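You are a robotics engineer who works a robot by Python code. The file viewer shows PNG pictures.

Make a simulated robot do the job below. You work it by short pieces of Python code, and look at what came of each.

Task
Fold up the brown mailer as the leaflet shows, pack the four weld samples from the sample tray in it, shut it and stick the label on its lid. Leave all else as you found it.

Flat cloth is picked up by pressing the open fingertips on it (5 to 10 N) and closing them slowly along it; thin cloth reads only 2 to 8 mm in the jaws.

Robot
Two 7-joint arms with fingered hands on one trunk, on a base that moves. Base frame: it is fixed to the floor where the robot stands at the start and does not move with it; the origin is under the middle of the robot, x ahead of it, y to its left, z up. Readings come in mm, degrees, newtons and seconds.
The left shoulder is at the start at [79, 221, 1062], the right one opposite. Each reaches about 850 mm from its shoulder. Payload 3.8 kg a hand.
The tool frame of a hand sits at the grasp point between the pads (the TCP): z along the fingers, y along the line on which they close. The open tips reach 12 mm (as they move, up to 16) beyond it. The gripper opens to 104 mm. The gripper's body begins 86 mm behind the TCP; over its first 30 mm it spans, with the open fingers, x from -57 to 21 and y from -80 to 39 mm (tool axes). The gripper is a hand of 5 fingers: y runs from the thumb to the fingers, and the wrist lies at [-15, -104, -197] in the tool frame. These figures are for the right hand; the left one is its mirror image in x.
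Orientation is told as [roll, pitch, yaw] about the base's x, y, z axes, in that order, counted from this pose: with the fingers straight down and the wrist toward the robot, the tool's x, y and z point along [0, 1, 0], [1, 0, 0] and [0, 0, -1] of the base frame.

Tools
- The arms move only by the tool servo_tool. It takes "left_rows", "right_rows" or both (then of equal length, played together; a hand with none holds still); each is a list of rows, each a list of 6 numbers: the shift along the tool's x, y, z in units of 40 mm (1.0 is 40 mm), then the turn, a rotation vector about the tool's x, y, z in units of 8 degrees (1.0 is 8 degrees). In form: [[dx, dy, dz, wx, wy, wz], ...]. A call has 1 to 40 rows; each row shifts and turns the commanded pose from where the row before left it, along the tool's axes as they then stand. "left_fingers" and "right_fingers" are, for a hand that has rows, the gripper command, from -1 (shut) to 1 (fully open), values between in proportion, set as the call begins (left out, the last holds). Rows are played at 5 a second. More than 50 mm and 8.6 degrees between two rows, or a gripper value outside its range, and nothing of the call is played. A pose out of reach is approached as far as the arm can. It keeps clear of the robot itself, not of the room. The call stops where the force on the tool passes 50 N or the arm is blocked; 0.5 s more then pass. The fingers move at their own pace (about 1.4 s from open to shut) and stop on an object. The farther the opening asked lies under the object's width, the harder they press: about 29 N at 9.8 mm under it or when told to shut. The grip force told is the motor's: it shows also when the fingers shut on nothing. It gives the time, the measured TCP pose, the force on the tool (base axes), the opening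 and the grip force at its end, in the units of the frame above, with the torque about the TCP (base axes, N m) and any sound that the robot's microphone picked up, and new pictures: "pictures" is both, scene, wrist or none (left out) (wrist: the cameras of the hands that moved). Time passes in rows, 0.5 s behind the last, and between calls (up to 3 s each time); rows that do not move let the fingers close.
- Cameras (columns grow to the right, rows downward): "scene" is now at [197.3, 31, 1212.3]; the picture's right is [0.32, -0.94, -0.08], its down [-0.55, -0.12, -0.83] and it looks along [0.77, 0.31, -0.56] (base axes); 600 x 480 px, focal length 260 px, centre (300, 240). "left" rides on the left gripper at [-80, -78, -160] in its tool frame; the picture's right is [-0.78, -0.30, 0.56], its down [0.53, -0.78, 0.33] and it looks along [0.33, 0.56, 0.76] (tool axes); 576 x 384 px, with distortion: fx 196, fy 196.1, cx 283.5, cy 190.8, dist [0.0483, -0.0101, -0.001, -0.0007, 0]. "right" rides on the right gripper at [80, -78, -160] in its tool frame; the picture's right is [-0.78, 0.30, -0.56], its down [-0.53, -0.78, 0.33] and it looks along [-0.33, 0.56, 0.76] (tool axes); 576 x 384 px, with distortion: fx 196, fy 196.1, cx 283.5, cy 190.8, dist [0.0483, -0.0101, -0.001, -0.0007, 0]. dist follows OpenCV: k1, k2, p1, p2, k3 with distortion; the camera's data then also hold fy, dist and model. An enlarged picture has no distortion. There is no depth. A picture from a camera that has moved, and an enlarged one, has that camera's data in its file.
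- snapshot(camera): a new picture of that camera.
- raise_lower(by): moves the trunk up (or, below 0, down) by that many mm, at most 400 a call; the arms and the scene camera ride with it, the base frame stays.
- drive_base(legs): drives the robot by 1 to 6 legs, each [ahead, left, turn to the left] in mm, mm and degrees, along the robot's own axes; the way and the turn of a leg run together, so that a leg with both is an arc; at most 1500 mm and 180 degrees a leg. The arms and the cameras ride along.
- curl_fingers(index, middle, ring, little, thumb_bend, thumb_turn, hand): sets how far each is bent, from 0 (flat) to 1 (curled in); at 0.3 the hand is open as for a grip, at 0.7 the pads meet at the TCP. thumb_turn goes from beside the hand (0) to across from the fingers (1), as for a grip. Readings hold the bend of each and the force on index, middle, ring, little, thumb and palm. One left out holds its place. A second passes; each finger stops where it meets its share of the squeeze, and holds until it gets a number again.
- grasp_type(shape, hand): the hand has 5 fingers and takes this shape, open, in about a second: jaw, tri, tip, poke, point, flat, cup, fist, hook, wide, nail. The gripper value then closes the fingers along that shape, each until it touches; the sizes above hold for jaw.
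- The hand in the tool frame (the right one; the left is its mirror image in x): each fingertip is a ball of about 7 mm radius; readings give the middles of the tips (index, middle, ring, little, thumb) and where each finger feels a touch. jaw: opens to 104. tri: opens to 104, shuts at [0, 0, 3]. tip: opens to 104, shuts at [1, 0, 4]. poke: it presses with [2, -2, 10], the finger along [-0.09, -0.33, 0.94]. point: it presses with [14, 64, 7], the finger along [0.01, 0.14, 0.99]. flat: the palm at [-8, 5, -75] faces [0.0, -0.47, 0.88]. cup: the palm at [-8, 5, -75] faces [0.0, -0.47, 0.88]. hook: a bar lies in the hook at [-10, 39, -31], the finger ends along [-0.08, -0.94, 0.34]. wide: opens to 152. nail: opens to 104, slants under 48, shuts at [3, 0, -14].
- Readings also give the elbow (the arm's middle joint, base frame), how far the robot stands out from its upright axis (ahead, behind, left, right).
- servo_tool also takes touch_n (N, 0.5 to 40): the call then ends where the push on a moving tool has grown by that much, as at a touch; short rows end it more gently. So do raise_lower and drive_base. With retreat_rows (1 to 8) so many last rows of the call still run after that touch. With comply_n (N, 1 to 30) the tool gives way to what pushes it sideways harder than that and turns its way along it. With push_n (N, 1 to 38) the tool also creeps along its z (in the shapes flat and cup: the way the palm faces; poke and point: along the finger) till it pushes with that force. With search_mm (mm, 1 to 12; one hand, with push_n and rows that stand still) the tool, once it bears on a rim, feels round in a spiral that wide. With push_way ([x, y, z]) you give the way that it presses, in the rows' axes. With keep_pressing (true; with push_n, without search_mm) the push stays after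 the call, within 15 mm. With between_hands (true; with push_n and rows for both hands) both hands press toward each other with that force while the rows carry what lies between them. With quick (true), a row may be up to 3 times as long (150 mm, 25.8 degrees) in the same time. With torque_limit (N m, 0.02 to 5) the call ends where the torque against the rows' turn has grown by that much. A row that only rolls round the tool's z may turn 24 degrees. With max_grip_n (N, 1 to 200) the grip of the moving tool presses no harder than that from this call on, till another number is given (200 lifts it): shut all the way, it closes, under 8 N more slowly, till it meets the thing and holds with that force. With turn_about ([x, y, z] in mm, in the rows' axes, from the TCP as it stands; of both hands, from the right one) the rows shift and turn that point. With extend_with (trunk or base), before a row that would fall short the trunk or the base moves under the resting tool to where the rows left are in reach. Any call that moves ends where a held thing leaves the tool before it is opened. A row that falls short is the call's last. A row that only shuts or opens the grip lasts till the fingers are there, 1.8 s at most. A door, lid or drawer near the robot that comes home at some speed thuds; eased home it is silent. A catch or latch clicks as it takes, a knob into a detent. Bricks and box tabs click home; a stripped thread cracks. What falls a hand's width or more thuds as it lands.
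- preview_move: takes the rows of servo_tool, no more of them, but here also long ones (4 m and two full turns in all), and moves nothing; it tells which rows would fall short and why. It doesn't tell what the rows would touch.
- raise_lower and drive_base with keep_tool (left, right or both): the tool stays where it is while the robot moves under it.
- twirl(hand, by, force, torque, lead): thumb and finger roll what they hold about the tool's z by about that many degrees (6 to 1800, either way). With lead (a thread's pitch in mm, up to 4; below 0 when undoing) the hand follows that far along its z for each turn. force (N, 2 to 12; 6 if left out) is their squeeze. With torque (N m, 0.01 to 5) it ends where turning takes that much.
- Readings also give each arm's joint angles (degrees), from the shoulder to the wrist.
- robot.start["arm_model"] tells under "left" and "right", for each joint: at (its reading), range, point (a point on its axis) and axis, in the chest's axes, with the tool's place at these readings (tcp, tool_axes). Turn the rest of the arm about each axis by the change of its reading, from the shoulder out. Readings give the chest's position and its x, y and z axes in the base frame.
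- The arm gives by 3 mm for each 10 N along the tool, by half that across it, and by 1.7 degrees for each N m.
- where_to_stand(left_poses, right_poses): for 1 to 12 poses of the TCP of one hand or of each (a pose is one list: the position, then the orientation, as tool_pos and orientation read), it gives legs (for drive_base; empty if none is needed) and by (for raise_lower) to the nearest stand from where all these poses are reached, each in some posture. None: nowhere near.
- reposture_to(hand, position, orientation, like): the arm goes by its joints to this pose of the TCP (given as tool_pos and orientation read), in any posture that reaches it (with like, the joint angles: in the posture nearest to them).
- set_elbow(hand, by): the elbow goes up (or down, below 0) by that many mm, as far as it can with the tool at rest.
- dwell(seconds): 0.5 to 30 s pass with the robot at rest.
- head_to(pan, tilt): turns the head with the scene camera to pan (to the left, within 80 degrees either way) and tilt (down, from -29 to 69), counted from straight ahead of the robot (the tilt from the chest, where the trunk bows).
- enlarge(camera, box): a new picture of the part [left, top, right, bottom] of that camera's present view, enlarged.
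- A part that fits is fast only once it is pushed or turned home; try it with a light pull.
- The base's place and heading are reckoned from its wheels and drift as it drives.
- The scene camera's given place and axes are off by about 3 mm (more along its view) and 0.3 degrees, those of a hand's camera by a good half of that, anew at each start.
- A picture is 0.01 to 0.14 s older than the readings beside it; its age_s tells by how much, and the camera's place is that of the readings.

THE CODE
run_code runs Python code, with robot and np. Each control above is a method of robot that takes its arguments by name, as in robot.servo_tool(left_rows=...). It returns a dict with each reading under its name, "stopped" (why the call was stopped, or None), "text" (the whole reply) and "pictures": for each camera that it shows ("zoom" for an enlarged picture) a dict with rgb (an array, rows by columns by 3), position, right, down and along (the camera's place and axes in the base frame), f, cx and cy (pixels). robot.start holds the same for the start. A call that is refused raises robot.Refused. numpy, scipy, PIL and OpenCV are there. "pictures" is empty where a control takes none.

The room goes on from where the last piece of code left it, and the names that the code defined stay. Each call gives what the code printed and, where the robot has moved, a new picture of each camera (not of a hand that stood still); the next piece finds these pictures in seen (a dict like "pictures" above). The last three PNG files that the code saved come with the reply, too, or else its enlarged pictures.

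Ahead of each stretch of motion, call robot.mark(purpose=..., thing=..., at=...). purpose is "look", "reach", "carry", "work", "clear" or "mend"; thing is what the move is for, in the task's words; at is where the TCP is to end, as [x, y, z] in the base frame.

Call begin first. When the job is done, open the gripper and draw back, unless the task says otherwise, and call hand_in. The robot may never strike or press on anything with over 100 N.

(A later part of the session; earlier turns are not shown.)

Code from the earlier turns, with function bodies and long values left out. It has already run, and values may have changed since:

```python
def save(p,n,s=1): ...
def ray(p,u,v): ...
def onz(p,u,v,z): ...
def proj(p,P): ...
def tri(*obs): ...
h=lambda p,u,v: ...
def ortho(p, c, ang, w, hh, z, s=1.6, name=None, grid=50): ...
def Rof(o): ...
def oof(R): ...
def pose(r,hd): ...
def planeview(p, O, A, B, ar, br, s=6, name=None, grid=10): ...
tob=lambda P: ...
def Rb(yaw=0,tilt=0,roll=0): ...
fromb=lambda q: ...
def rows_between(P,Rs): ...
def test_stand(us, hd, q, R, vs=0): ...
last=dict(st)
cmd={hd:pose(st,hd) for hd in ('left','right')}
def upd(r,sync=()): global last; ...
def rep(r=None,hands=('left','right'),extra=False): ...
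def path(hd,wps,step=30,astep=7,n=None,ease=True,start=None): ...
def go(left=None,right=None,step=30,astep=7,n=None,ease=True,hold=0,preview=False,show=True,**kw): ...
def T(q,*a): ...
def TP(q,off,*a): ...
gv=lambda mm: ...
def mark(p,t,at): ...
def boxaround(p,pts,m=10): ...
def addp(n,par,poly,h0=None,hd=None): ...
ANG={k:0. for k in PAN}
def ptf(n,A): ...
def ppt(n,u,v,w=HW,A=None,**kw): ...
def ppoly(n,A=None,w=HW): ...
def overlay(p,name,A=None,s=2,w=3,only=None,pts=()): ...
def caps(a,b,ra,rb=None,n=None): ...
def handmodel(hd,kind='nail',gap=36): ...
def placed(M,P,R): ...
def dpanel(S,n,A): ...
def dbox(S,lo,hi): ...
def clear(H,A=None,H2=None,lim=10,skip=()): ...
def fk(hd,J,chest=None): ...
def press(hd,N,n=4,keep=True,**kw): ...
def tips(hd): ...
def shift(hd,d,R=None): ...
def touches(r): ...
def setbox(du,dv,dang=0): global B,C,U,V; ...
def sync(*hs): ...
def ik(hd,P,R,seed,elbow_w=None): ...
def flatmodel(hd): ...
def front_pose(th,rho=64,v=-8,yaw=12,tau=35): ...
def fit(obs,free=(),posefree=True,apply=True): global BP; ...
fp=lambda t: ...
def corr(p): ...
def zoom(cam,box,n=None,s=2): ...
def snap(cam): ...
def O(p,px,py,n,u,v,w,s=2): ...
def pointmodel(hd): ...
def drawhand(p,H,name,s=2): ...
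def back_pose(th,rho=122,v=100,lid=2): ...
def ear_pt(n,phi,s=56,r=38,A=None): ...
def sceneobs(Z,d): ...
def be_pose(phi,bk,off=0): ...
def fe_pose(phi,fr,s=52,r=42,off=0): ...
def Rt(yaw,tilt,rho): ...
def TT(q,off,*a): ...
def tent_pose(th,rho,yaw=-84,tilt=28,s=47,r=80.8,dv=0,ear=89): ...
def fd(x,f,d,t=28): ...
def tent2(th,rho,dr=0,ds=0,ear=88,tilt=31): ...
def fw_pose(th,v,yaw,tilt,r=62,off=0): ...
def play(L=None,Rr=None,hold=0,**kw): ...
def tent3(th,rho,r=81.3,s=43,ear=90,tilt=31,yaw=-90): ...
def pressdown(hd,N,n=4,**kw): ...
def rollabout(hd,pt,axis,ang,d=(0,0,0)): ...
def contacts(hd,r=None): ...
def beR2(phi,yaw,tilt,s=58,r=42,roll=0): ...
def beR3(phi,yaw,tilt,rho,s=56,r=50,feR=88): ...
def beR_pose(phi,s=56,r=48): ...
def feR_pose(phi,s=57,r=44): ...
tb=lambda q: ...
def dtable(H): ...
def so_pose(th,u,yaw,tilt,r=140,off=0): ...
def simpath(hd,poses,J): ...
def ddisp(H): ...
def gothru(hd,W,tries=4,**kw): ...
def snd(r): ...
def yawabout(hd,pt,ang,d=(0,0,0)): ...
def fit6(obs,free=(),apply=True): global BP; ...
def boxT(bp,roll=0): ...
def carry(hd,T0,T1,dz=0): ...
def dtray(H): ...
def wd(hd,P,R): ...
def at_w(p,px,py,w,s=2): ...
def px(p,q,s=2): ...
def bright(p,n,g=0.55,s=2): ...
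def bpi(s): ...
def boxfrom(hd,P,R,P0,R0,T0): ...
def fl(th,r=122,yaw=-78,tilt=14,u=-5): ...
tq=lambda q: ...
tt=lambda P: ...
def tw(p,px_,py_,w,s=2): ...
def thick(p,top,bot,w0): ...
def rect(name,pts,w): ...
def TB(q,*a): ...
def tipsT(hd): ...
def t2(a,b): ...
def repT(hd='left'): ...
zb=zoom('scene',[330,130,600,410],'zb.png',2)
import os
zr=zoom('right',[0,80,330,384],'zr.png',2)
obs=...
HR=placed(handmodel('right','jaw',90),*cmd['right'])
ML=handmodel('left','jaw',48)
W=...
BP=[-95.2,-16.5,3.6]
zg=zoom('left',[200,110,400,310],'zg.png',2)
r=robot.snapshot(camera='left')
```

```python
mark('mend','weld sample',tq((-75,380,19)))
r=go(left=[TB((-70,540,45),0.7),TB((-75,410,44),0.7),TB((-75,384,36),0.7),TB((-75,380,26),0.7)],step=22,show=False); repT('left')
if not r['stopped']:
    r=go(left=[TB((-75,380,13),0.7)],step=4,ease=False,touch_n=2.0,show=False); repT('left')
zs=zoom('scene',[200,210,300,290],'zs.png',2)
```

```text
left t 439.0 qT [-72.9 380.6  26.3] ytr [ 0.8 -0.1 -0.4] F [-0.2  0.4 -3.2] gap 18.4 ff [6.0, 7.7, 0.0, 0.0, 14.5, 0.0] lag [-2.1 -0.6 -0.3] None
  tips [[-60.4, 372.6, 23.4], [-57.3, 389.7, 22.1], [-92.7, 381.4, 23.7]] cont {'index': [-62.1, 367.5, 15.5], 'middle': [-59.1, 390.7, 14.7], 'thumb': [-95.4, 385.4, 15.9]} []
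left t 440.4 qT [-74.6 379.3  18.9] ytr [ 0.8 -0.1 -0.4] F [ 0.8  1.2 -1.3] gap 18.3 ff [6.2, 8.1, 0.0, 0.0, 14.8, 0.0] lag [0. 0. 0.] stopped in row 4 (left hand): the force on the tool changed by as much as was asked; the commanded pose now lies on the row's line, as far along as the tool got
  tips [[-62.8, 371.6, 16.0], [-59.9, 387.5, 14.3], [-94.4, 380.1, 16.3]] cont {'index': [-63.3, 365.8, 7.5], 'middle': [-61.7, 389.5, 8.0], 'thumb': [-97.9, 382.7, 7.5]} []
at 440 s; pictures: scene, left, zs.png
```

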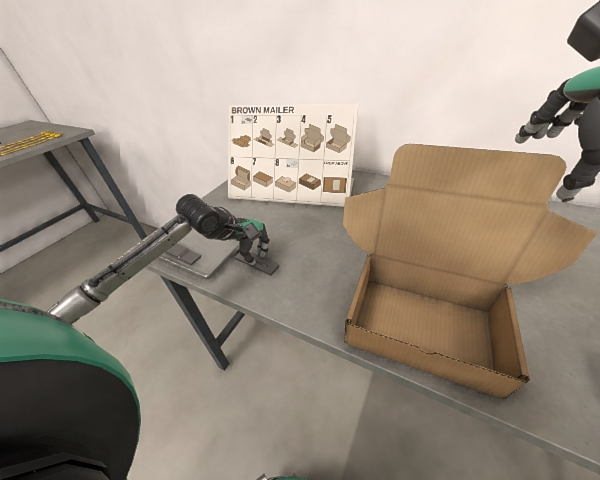

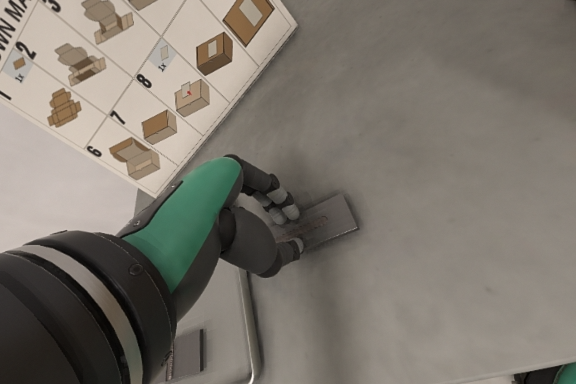

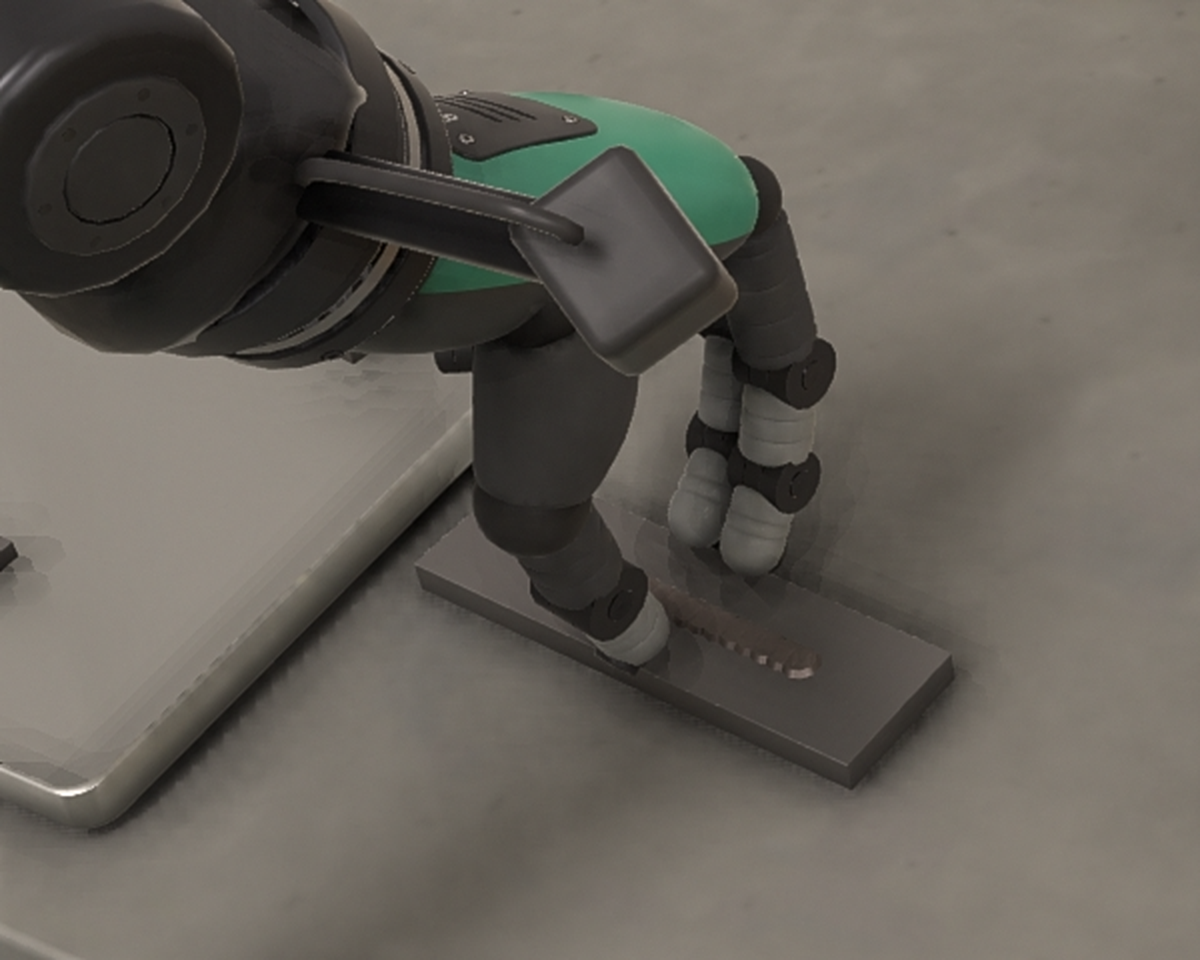

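```python
mark('carry','weld sample',fromb((3,-55,21)))
W=[TB((-76,372,42),-2),TB((-82,320,72),-18),T((-8,225,108),-62),T((1,150,119),-85),T((3,10,117),-90),T((3,-42,105),-90),T((3,-55,75),-90),T((3,-55,34),-90)]
r=go(left=W,step=24,astep=6,show=False); rep(hands=('left',)); print(contacts('left'))
zr=zoom('right',[0,150,260,384],'zr.png',2)
```

```text
STOPPED stopped in row 26 (left hand): the held thing left the tool; the commanded pose is now the measured one
  > left joints allow a turn about the tool's z of: [60.0, -100.0]
  > stopped in row 26 (left hand): the held thing left the tool; the commanded pose is now the measured one
left t 445.8 q [  3.7 -45.2  95.6] yaw,tilt,roll [-90.3  -0.2   0.1] F [-0.   0.2 -0.2] gap 2.8 ff [0.1, 0.1, 0.1, 0.0, 0.0, 0.0] lag [0. 0. 0.]
{}
at 446 s; pictures: scene, left, zr.png
```

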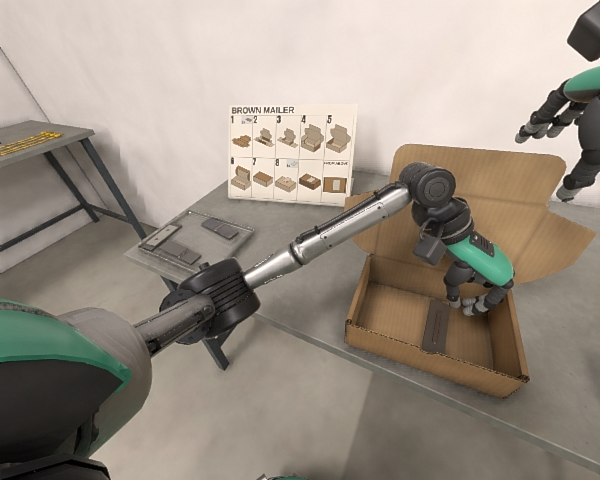

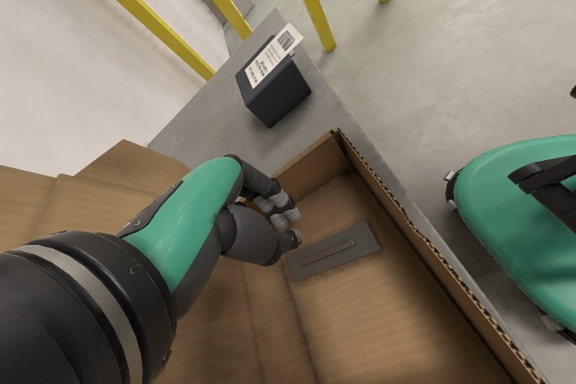

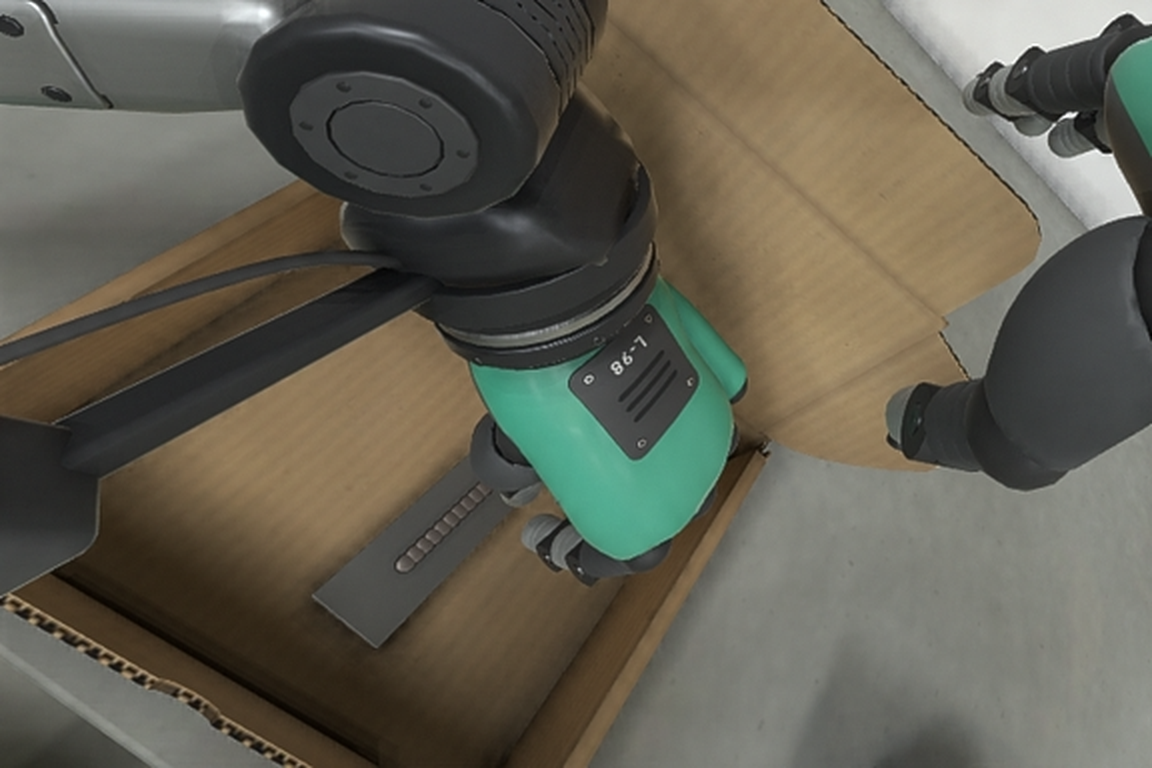

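```python
print(last['text'][-900:])
print(at_w(zr,313,597,10),at_w(zr,377,647,10))
zl_=zoom('left',[230,100,470,340],'zl.png',2)
zt=zoom('scene',[120,195,270,290],'zt.png',2)
zb=zoom('scene',[330,230,560,410],'zb.png',2)
overlay(zb,'ob.png',only=['base','front','back','soL','soR','srL','srR']); os.remove('zb.png')
```

```text
2, 0.0, -0.4]
right_wrist_torque: [0.02, 0.0, -0.01]
right_finger_gap: 88.3
right_gripper_force: 0.1
right_shape: fingers
right_bend: [0.27, 0.27, 0.25, 0.25, 0.55, 1.0]
right_finger forces: [0.1, 0.0, 0.1, 0.0, 0.0, 0.0]
right_fingertips: [[7.3, 62.9, 1.0], [-11.6, 65.3, -1.9], [-27.9, 66.6, -3.1], [-43.9, 61.2, -21.9], [-7.8, -39.6, 2.1]]
right_joint angles: [76.2, 27.7, -36.1, 115.0, 43.1, -101.5, 35.0]
right_elbow: [491.5, -35.6, 1046.2]
left joints allow a turn about the tool's z of: [60.0, -100.0]
trunk travel left (down, up): [-209.0, 247.0]
robot x, y, heading: [122.7, 235.5, 11.0]
stands out: [613.0, 351.0, 349.0, 414.0]
chest position: [137.9, 239.0, 1134.9]
chest axes: [[0.9688, 0.1894, -0.16], [-0.1919, 0.9814, -0.0002], [0.157, 0.0309, 0.9871]]
head pan, tilt: [28.0, 33.0]
stopped in row 26 (left hand): the held thing left the tool; the commanded pose is now the measured one
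[-50.9  -6.1  10. ] [-53.  -40.4  10. ]
at 446 s; pictures: zl.png, zt.png, ob.png
```

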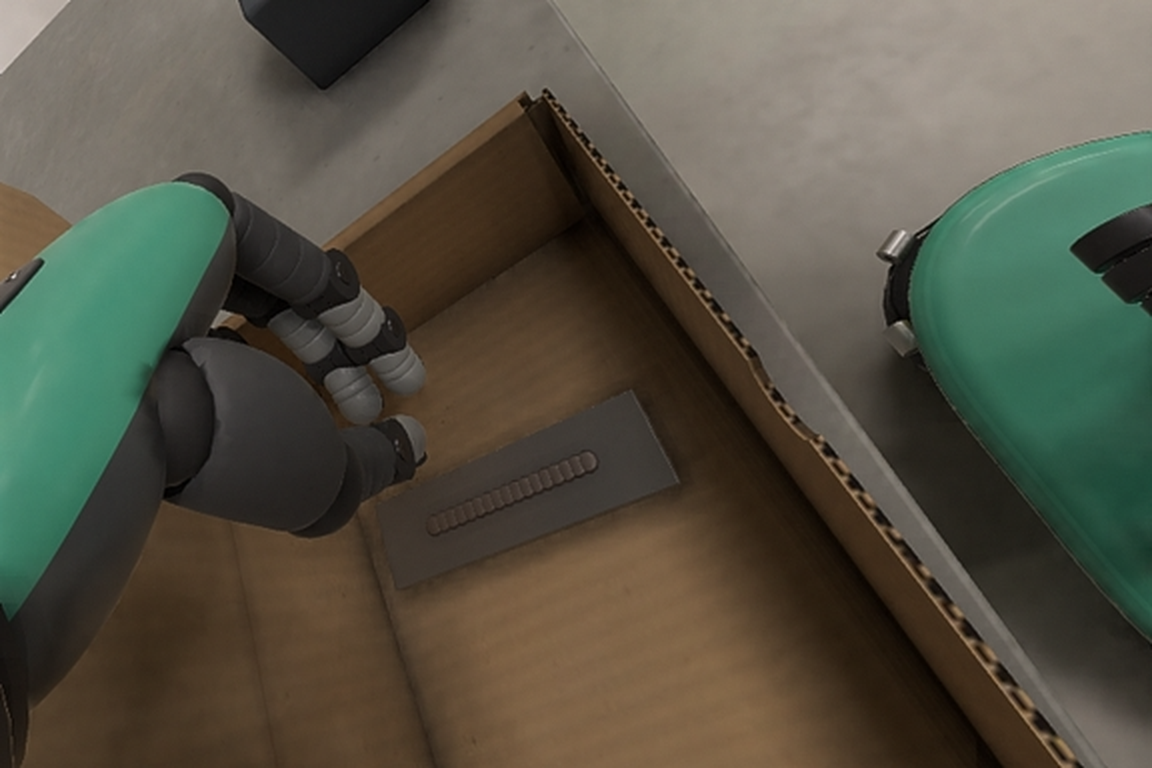

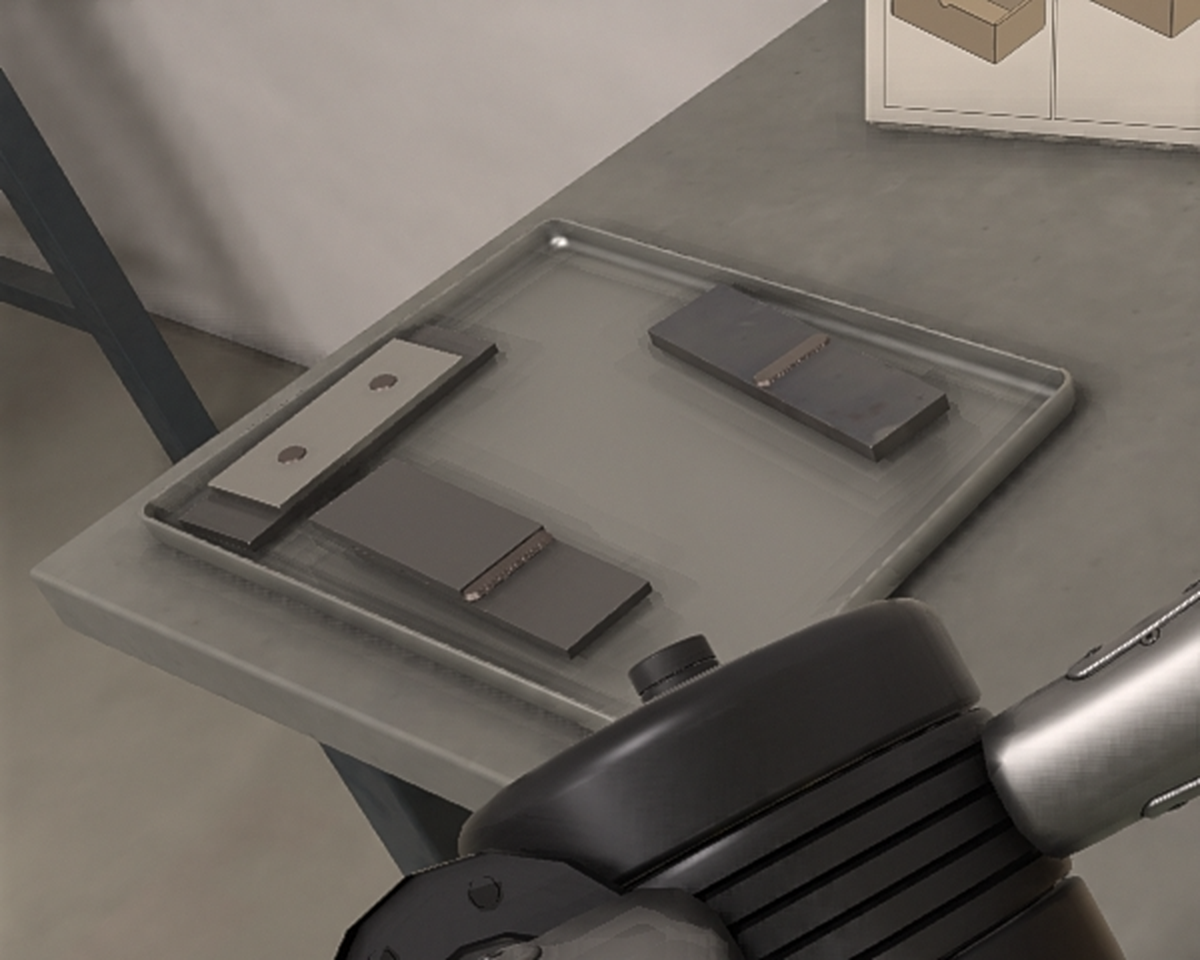

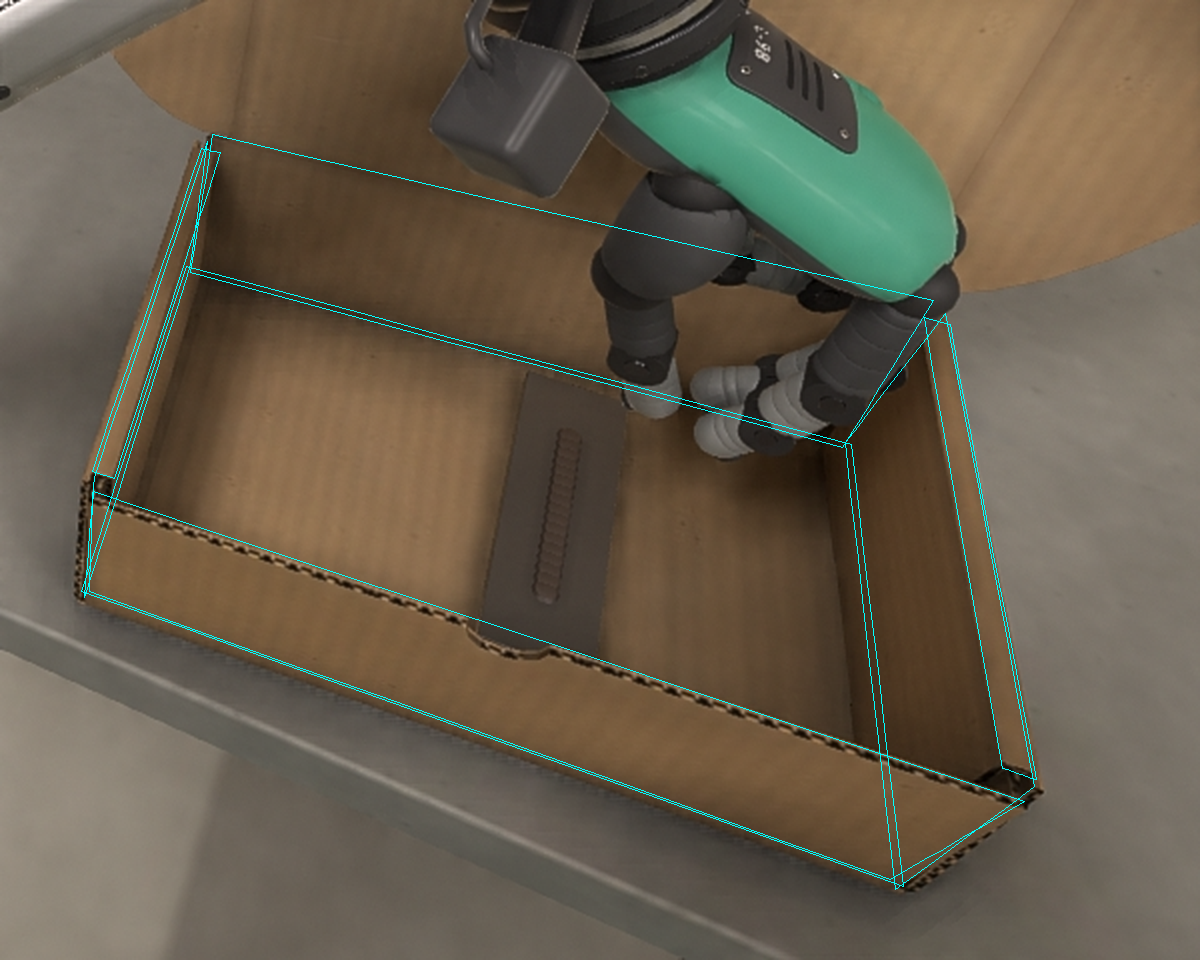

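```python
print([at_w(zl_,x,y,10).tolist() for x,y in [(633,390),(680,483),(397,587)]])
Ct=[tw(zt,x,y,w).round(1).tolist() for x,y,w in [(648,580,8),(570,648,8),(541,526,13),(459,592,13),(390,461,13),(311,518,13)]]; print(Ct)
print('D',[tw(zt,x,y,w).round(1).tolist() for x,y,w in [(396,339,13),(464,355,13),(280,507,13),(209,487,13),(496,343,8),(250,544,8),(180,523,8)]])
print('A',[tw(zt,x,y,9).round(1).tolist() for x,y in [(648,332),(718,284),(946,393),(874,447)]])
mark('reach','weld sample',tq((-133,595,16)))
W=[T((3,-20,118),-90),T((0,140,124),-82),TB((-115,330,118),-48),TB((-133,540,85),-10),TB((-133,590,60),-3.3),TB((-133,595,42),-3.3)]
r=go(left=W,step=40,astep=8,left_fingers=-0.04,show=False); repT('left')
zg=zoom('left',[200,110,400,310],'zg.png',2)
zs=zoom('scene',[120,195,240,290],'zs.png',2)
```

```text
[[-53.8, -41.5, 10.0], [-51.0, -6.5, 10.0], [66.2, -15.9, 10.0]]
[[-120.4, 529.0, 8.0], [-154.7, 530.1, 8.0], [-118.4, 578.2, 13.0], [-153.6, 579.7, 13.0], [-114.8, 657.1, 13.0], [-148.0, 659.0, 13.0]]
D [[-61.7, 714.5, 13.0], [-58.7, 680.5, 13.0], [-148.4, 674.6, 13.0], [-151.4, 708.8, 13.0], [-44.2, 681.4, 8.0], [-163.3, 675.2, 8.0], [-166.0, 709.1, 8.0]]
A [[-16.7, 627.9, 9.0], [18.0, 623.8, 9.0], [-2.2, 495.0, 9.0], [-36.7, 500.4, 9.0]]
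left t 450.4 qT [-134.7  596.1   43.4] ytr [-3.  -0.3 -0.2] F [-0.4  0.9 -0.2] gap 48.9 ff [0.0, 0.1, 0.1, 0.0, 0.1, 0.0] lag [ 1.7 -1.1 -1.4] None
  tips [[-103.2, 586.0, 39.6], [-101.8, 603.6, 39.4], [-167.1, 598.3, 40.7]] cont {} []
at 450 s; pictures: scene, left, zg.png, zs.png
```

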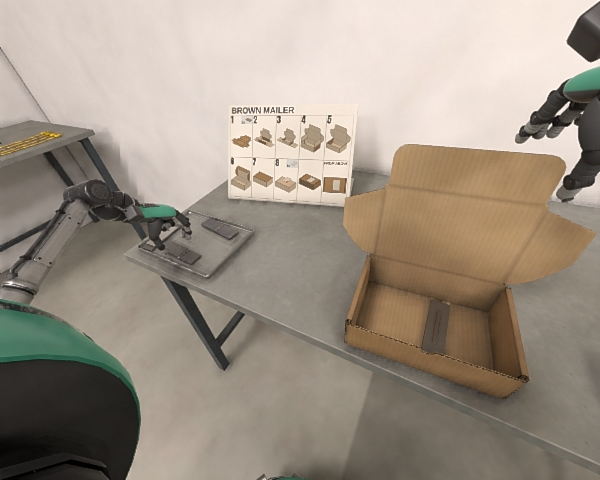

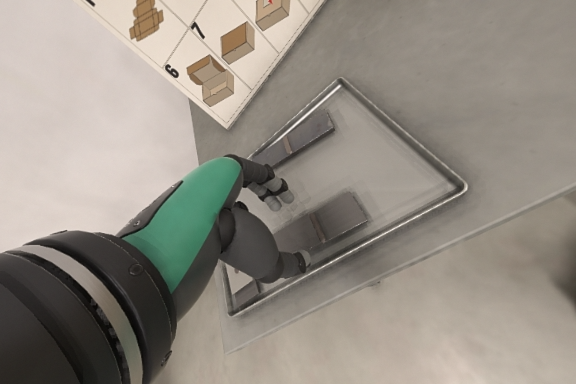

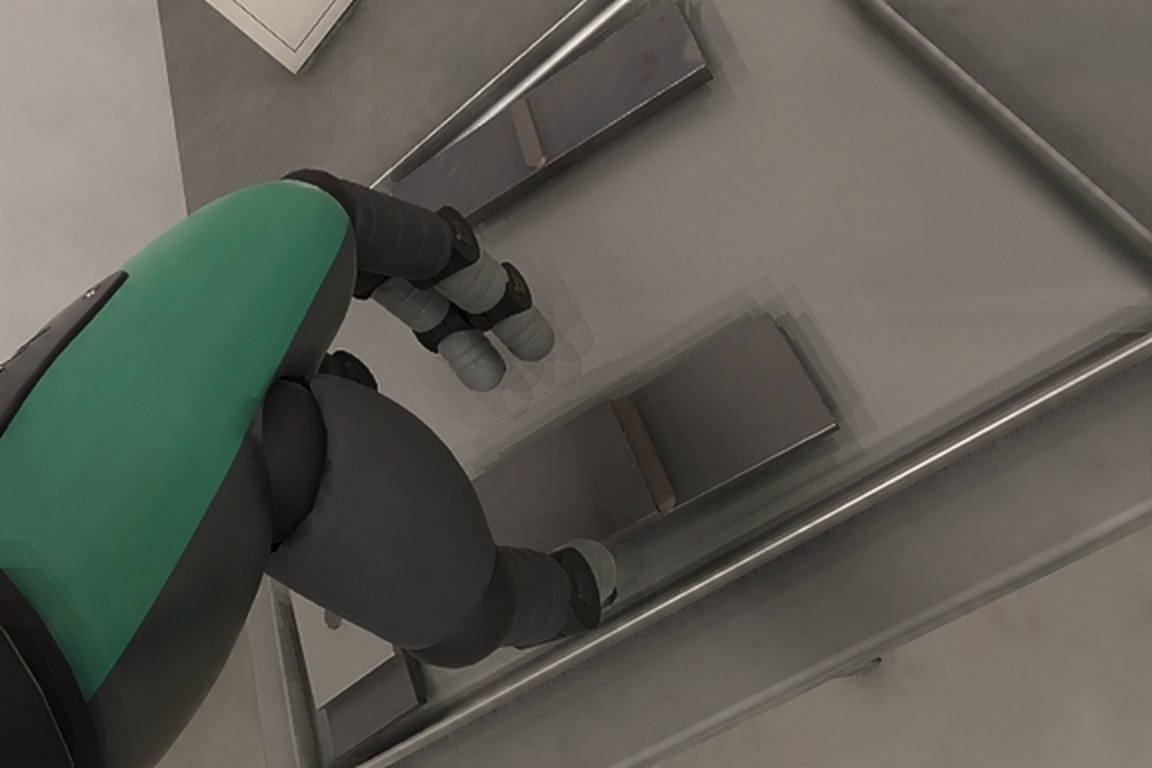

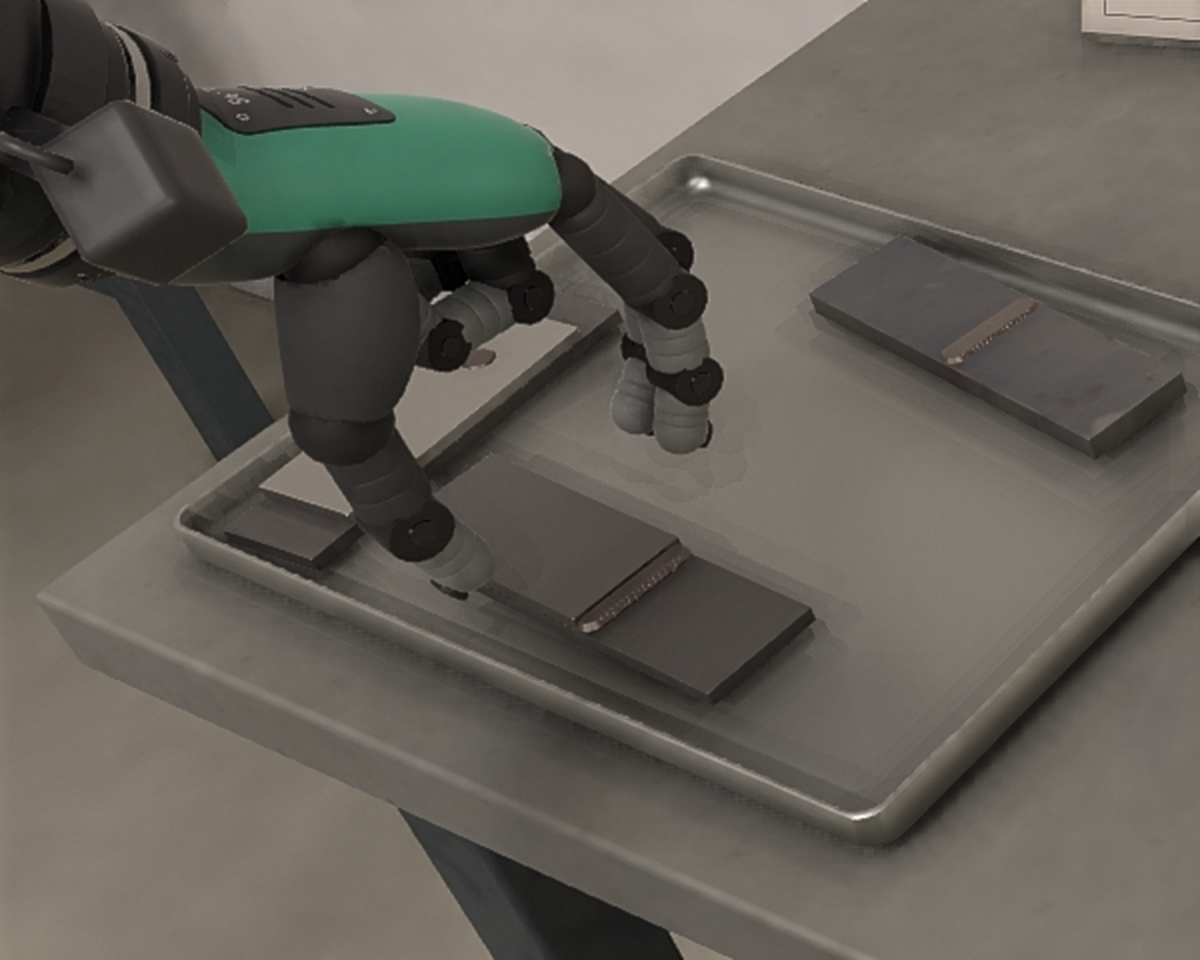

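```python
for nm,a,b in [('lo near',(836,424),(708,692)),('lo far',(769,313),(810,607)),('up near',(654,512),(573,620)),('up far',(609,403),(678,539)),('A near right top',(705,66),(1091,441))]:
    print(nm,t2((zg,*a),(zs,*b)),tw(zg,*a,13).round(1),tw(zg,*a,8).round(1))
print('rim',tw(zg,900,473,13).round(1),tw(zg,520,675,13).round(1))
zz=zoom('left',[280,210,360,290],'zz.png',2)
zs2=zoom('scene',[150,230,210,278],'zs2.png',2)
```

```text
lo near (array([-155.9,  532.1,    6.8]), [1.0, 1.0]) [-158.7  532.    13. ] [-157.2  532.3    8. ]
lo far (array([-120.8,  530.1,    6.2]), [1.1, 1.1]) [-125.3  529.9   13. ] [-122.9  530.2    8. ]
up near (array([-152.8,  583. ,   10.5]), [0.8, 0.8]) [-154.3  582.4   13. ] [-152.7  584.     8. ]
up far (array([-117.8,  581.1,    9.5]), [1.5, 1.5]) [-121.2  580.1   13. ] [-118.7  581.6    8. ]
A near right top (array([-36.2, 502.4,   6.2]), [0.9, 0.9]) [-43.5 503.   13. ] [-39.  502.6   8. ]
rim [-175.1  526.6   13. ] [-173.2  636.5   13. ]
at 450 s; pictures: zz.png, zs2.png
```

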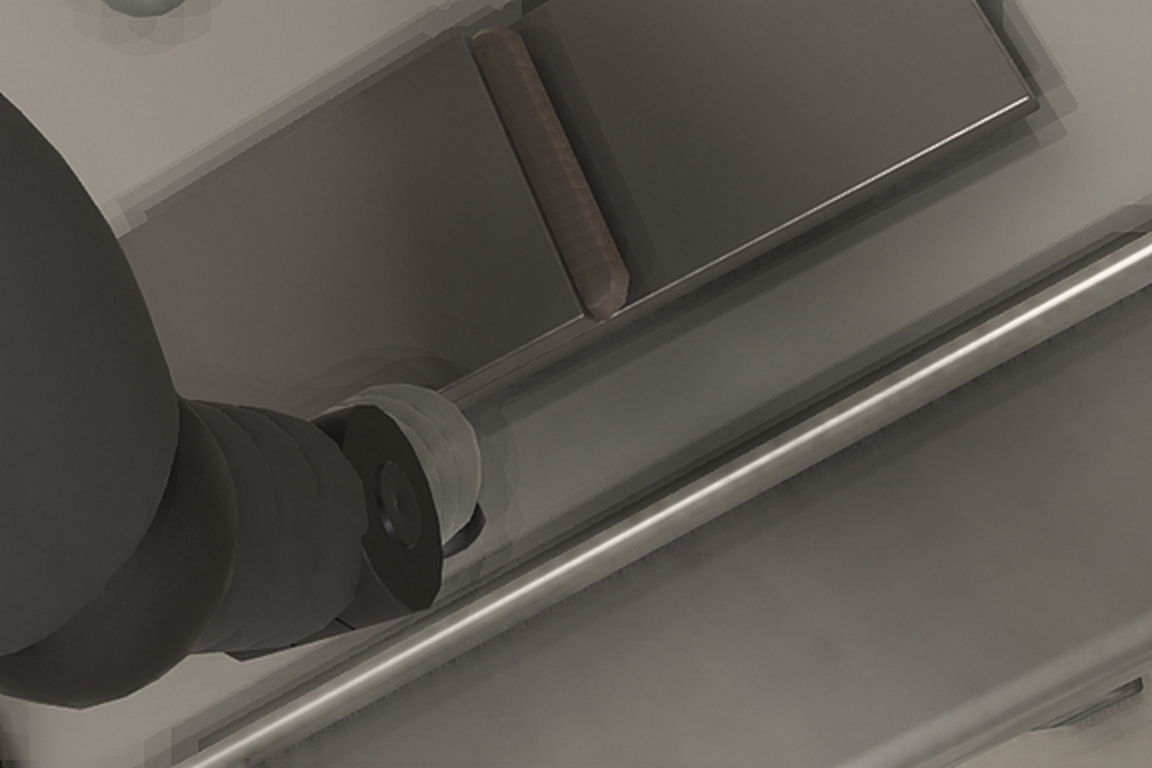

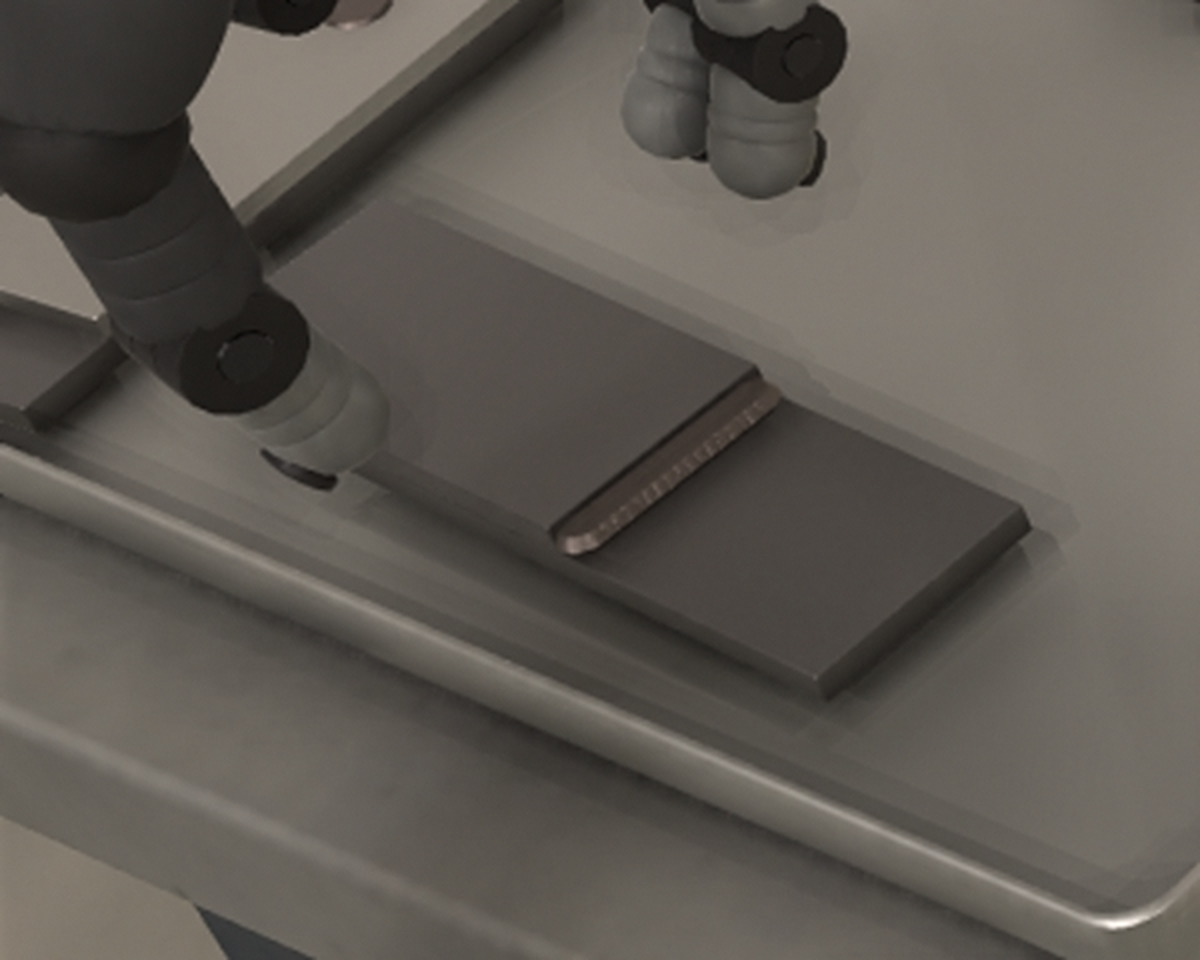

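```python
r=go(left=[TB((-132.3,595,25),-3.4)],step=8,ease=False,left_fingers=-0.18,show=False); repT('left')
r=go(left=[TB((-131.5,595,19),-3.4),TB((-129,595,9),-3.4)],step=3,ease=False,touch_n=3,show=False); repT('left')
zs2=zoom('scene',[150,230,210,278],'zs2.png',2)
zz=zoom('left',[255,180,375,290],'zz.png',2)
```

```text
left t 451.4 qT [-133.3  594.4   25. ] ytr [-3.1 -0.3 -0.2] F [ 0.4 -0.3 -0.3] gap 41.6 ff [0.0, 0.0, 0.0, 0.0, 0.1, 0.1] lag [1.  0.6 0. ] None
  tips [[-105.8, 583.3, 20.8], [-104.5, 601.9, 20.6], [-162.2, 595.5, 22.1]] cont {} []
left t 453.1 qT [-132.9  594.5   16.1] ytr [-3.1 -0.2 -0.1] F [-0.1  0.4  1.1] gap 42.2 ff [0.5, 0.8, 0.0, 0.0, 0.4, 0.1] lag [0. 0. 0.] stopped in row 6 (left hand): the force on the tool changed by as much as was asked; the commanded pose now lies on the row's line, as far along as the tool got
  tips [[-103.9, 583.5, 12.3], [-103.3, 601.8, 11.3], [-161.8, 595.6, 13.1]] cont {'index': [-103.1, 580.2, 4.4], 'middle': [-104.8, 606.3, 4.3], 'thumb': [-155.1, 595.5, 12.9]} []
at 453 s; pictures: scene, left, zs2.png, zz.png
```

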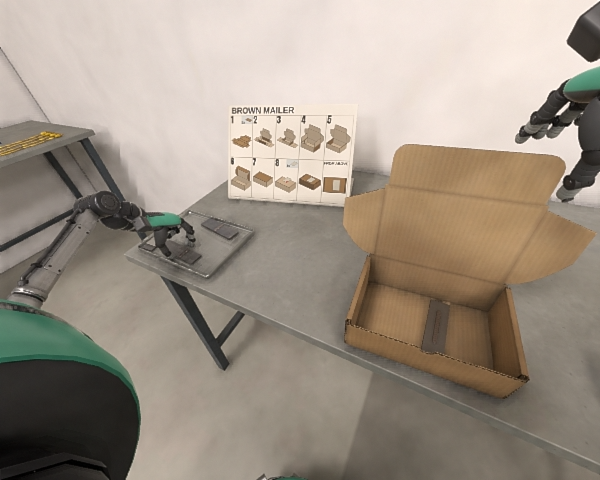

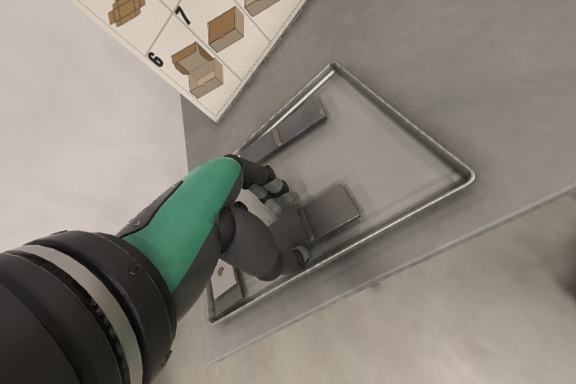

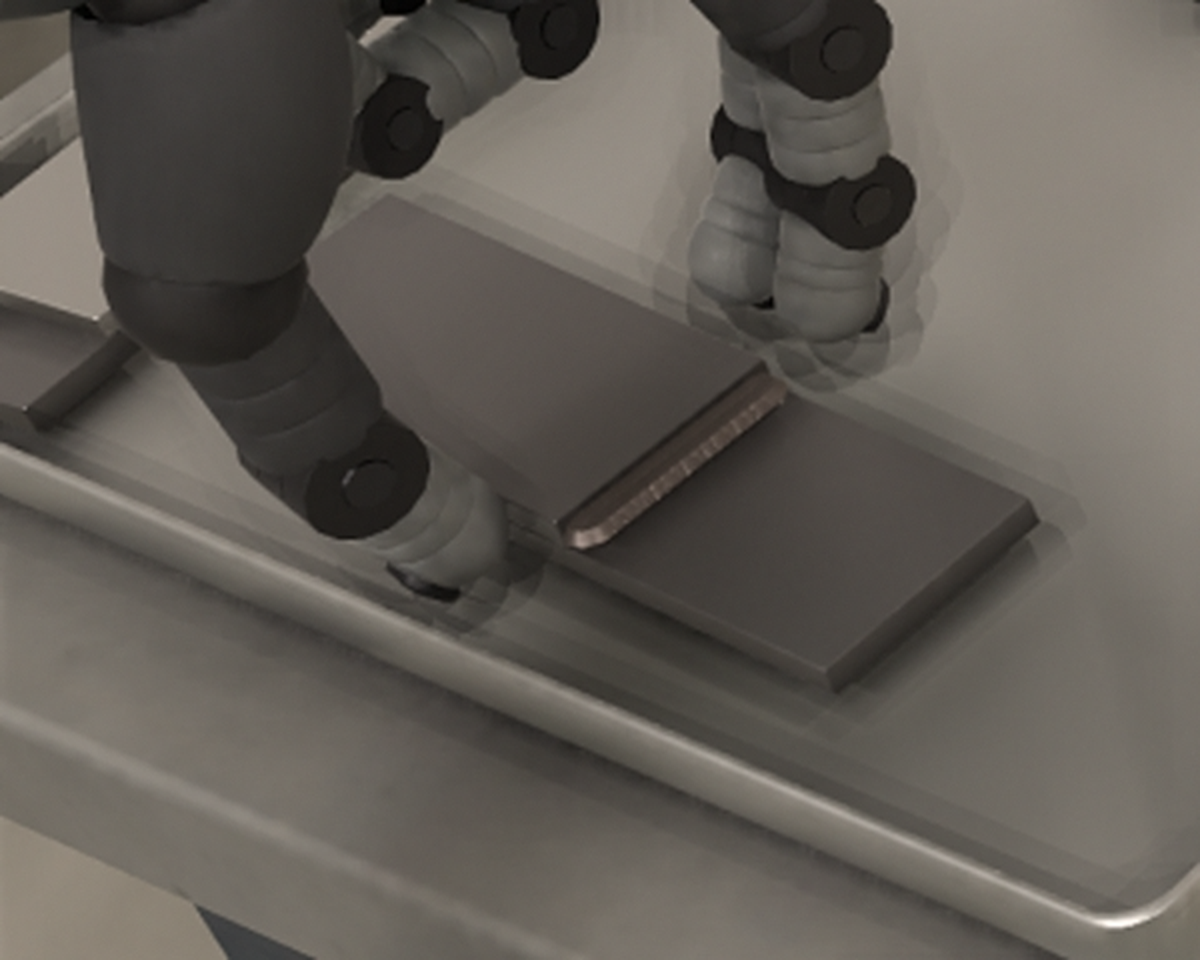

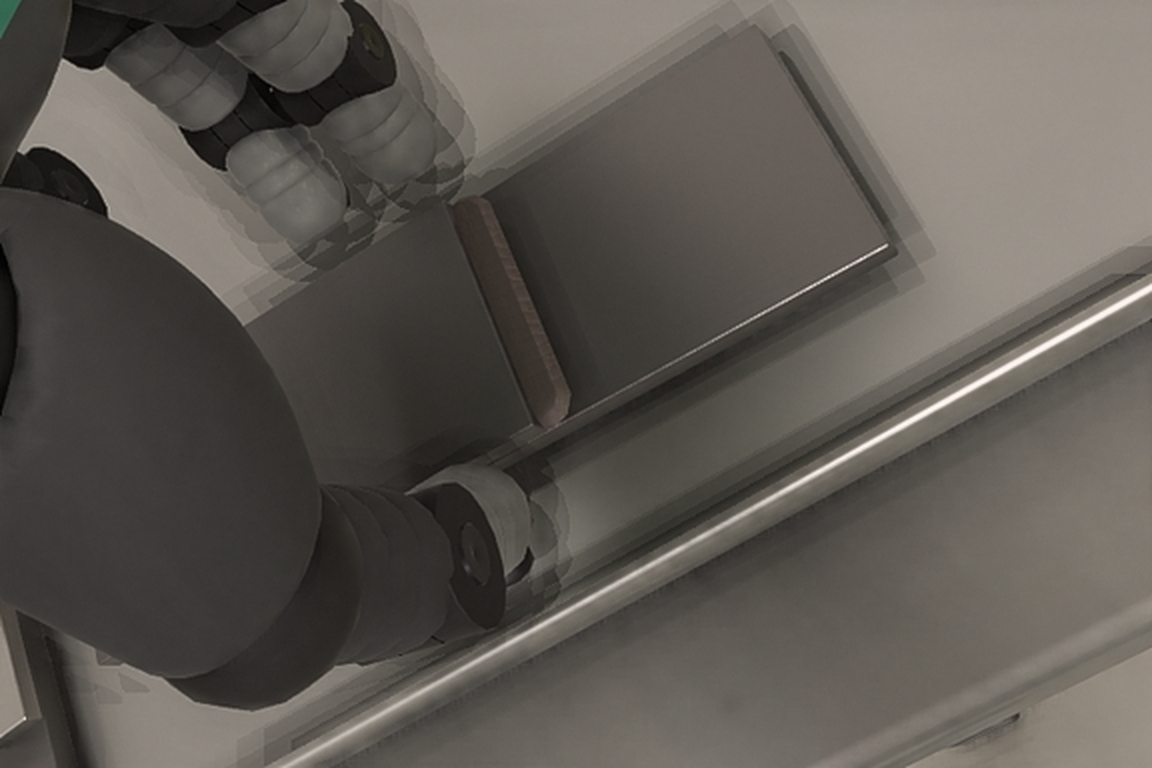

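```python
r=go(left=[TB((-132.5,596,15.0),-3.4,1.2)],n=1,hold=6,left_fingers=-1,max_grip_n=7,show=False); repT('left'); print(last['left_gripper_force'])
z0=zoom('left',[265,190,375,270],'z0.png',2)
mark('carry','weld sample',fromb((3,-35,18)))
r=go(left=[TB((-131,596,39),-3.4,1.2)],step=8,ease=False,show=False); repT('left'); print(last['left_gripper_force'])
z1=zoom('left',[265,190,375,270],'z1.png',2)
zs2=zoom('scene',[150,220,210,268],'zs2.png',2)
```

```text
left t 454.9 qT [-131.9  596.1   16.5] ytr [-3.3  1.1  0.2] F [-0.4  0.2  3.5] gap 29.7 ff [4.1, 3.3, 0.0, 0.1, 10.5, 0.0] lag [-0.6 -0.1 -1.5] None
  tips [[-113.4, 587.2, 13.1], [-112.0, 604.1, 12.4], [-159.1, 596.0, 12.9]] cont {'index': [-117.8, 587.3, 12.9], 'middle': [-116.4, 604.2, 12.1], 'thumb': [-156.6, 595.7, 9.8]} []
7.3
left t 456.3 qT [-130.8  596.4   38.5] ytr [-3.4  1.3  0.1] F [ 0.2  0.2 -0.2] gap 9.9 ff [0.0, 0.1, 0.1, 0.1, 0.0, 0.0] lag [0. 0. 0.] stopped in row 4 (left hand): the held thing left the tool; the commanded pose is now the measured one
  tips [[-122.6, 586.9, 34.2], [-119.4, 604.4, 34.9], [-146.4, 597.6, 35.1]] cont {} []
0.1
at 456 s; pictures: scene, left, z0.png, z1.png, zs2.png
```

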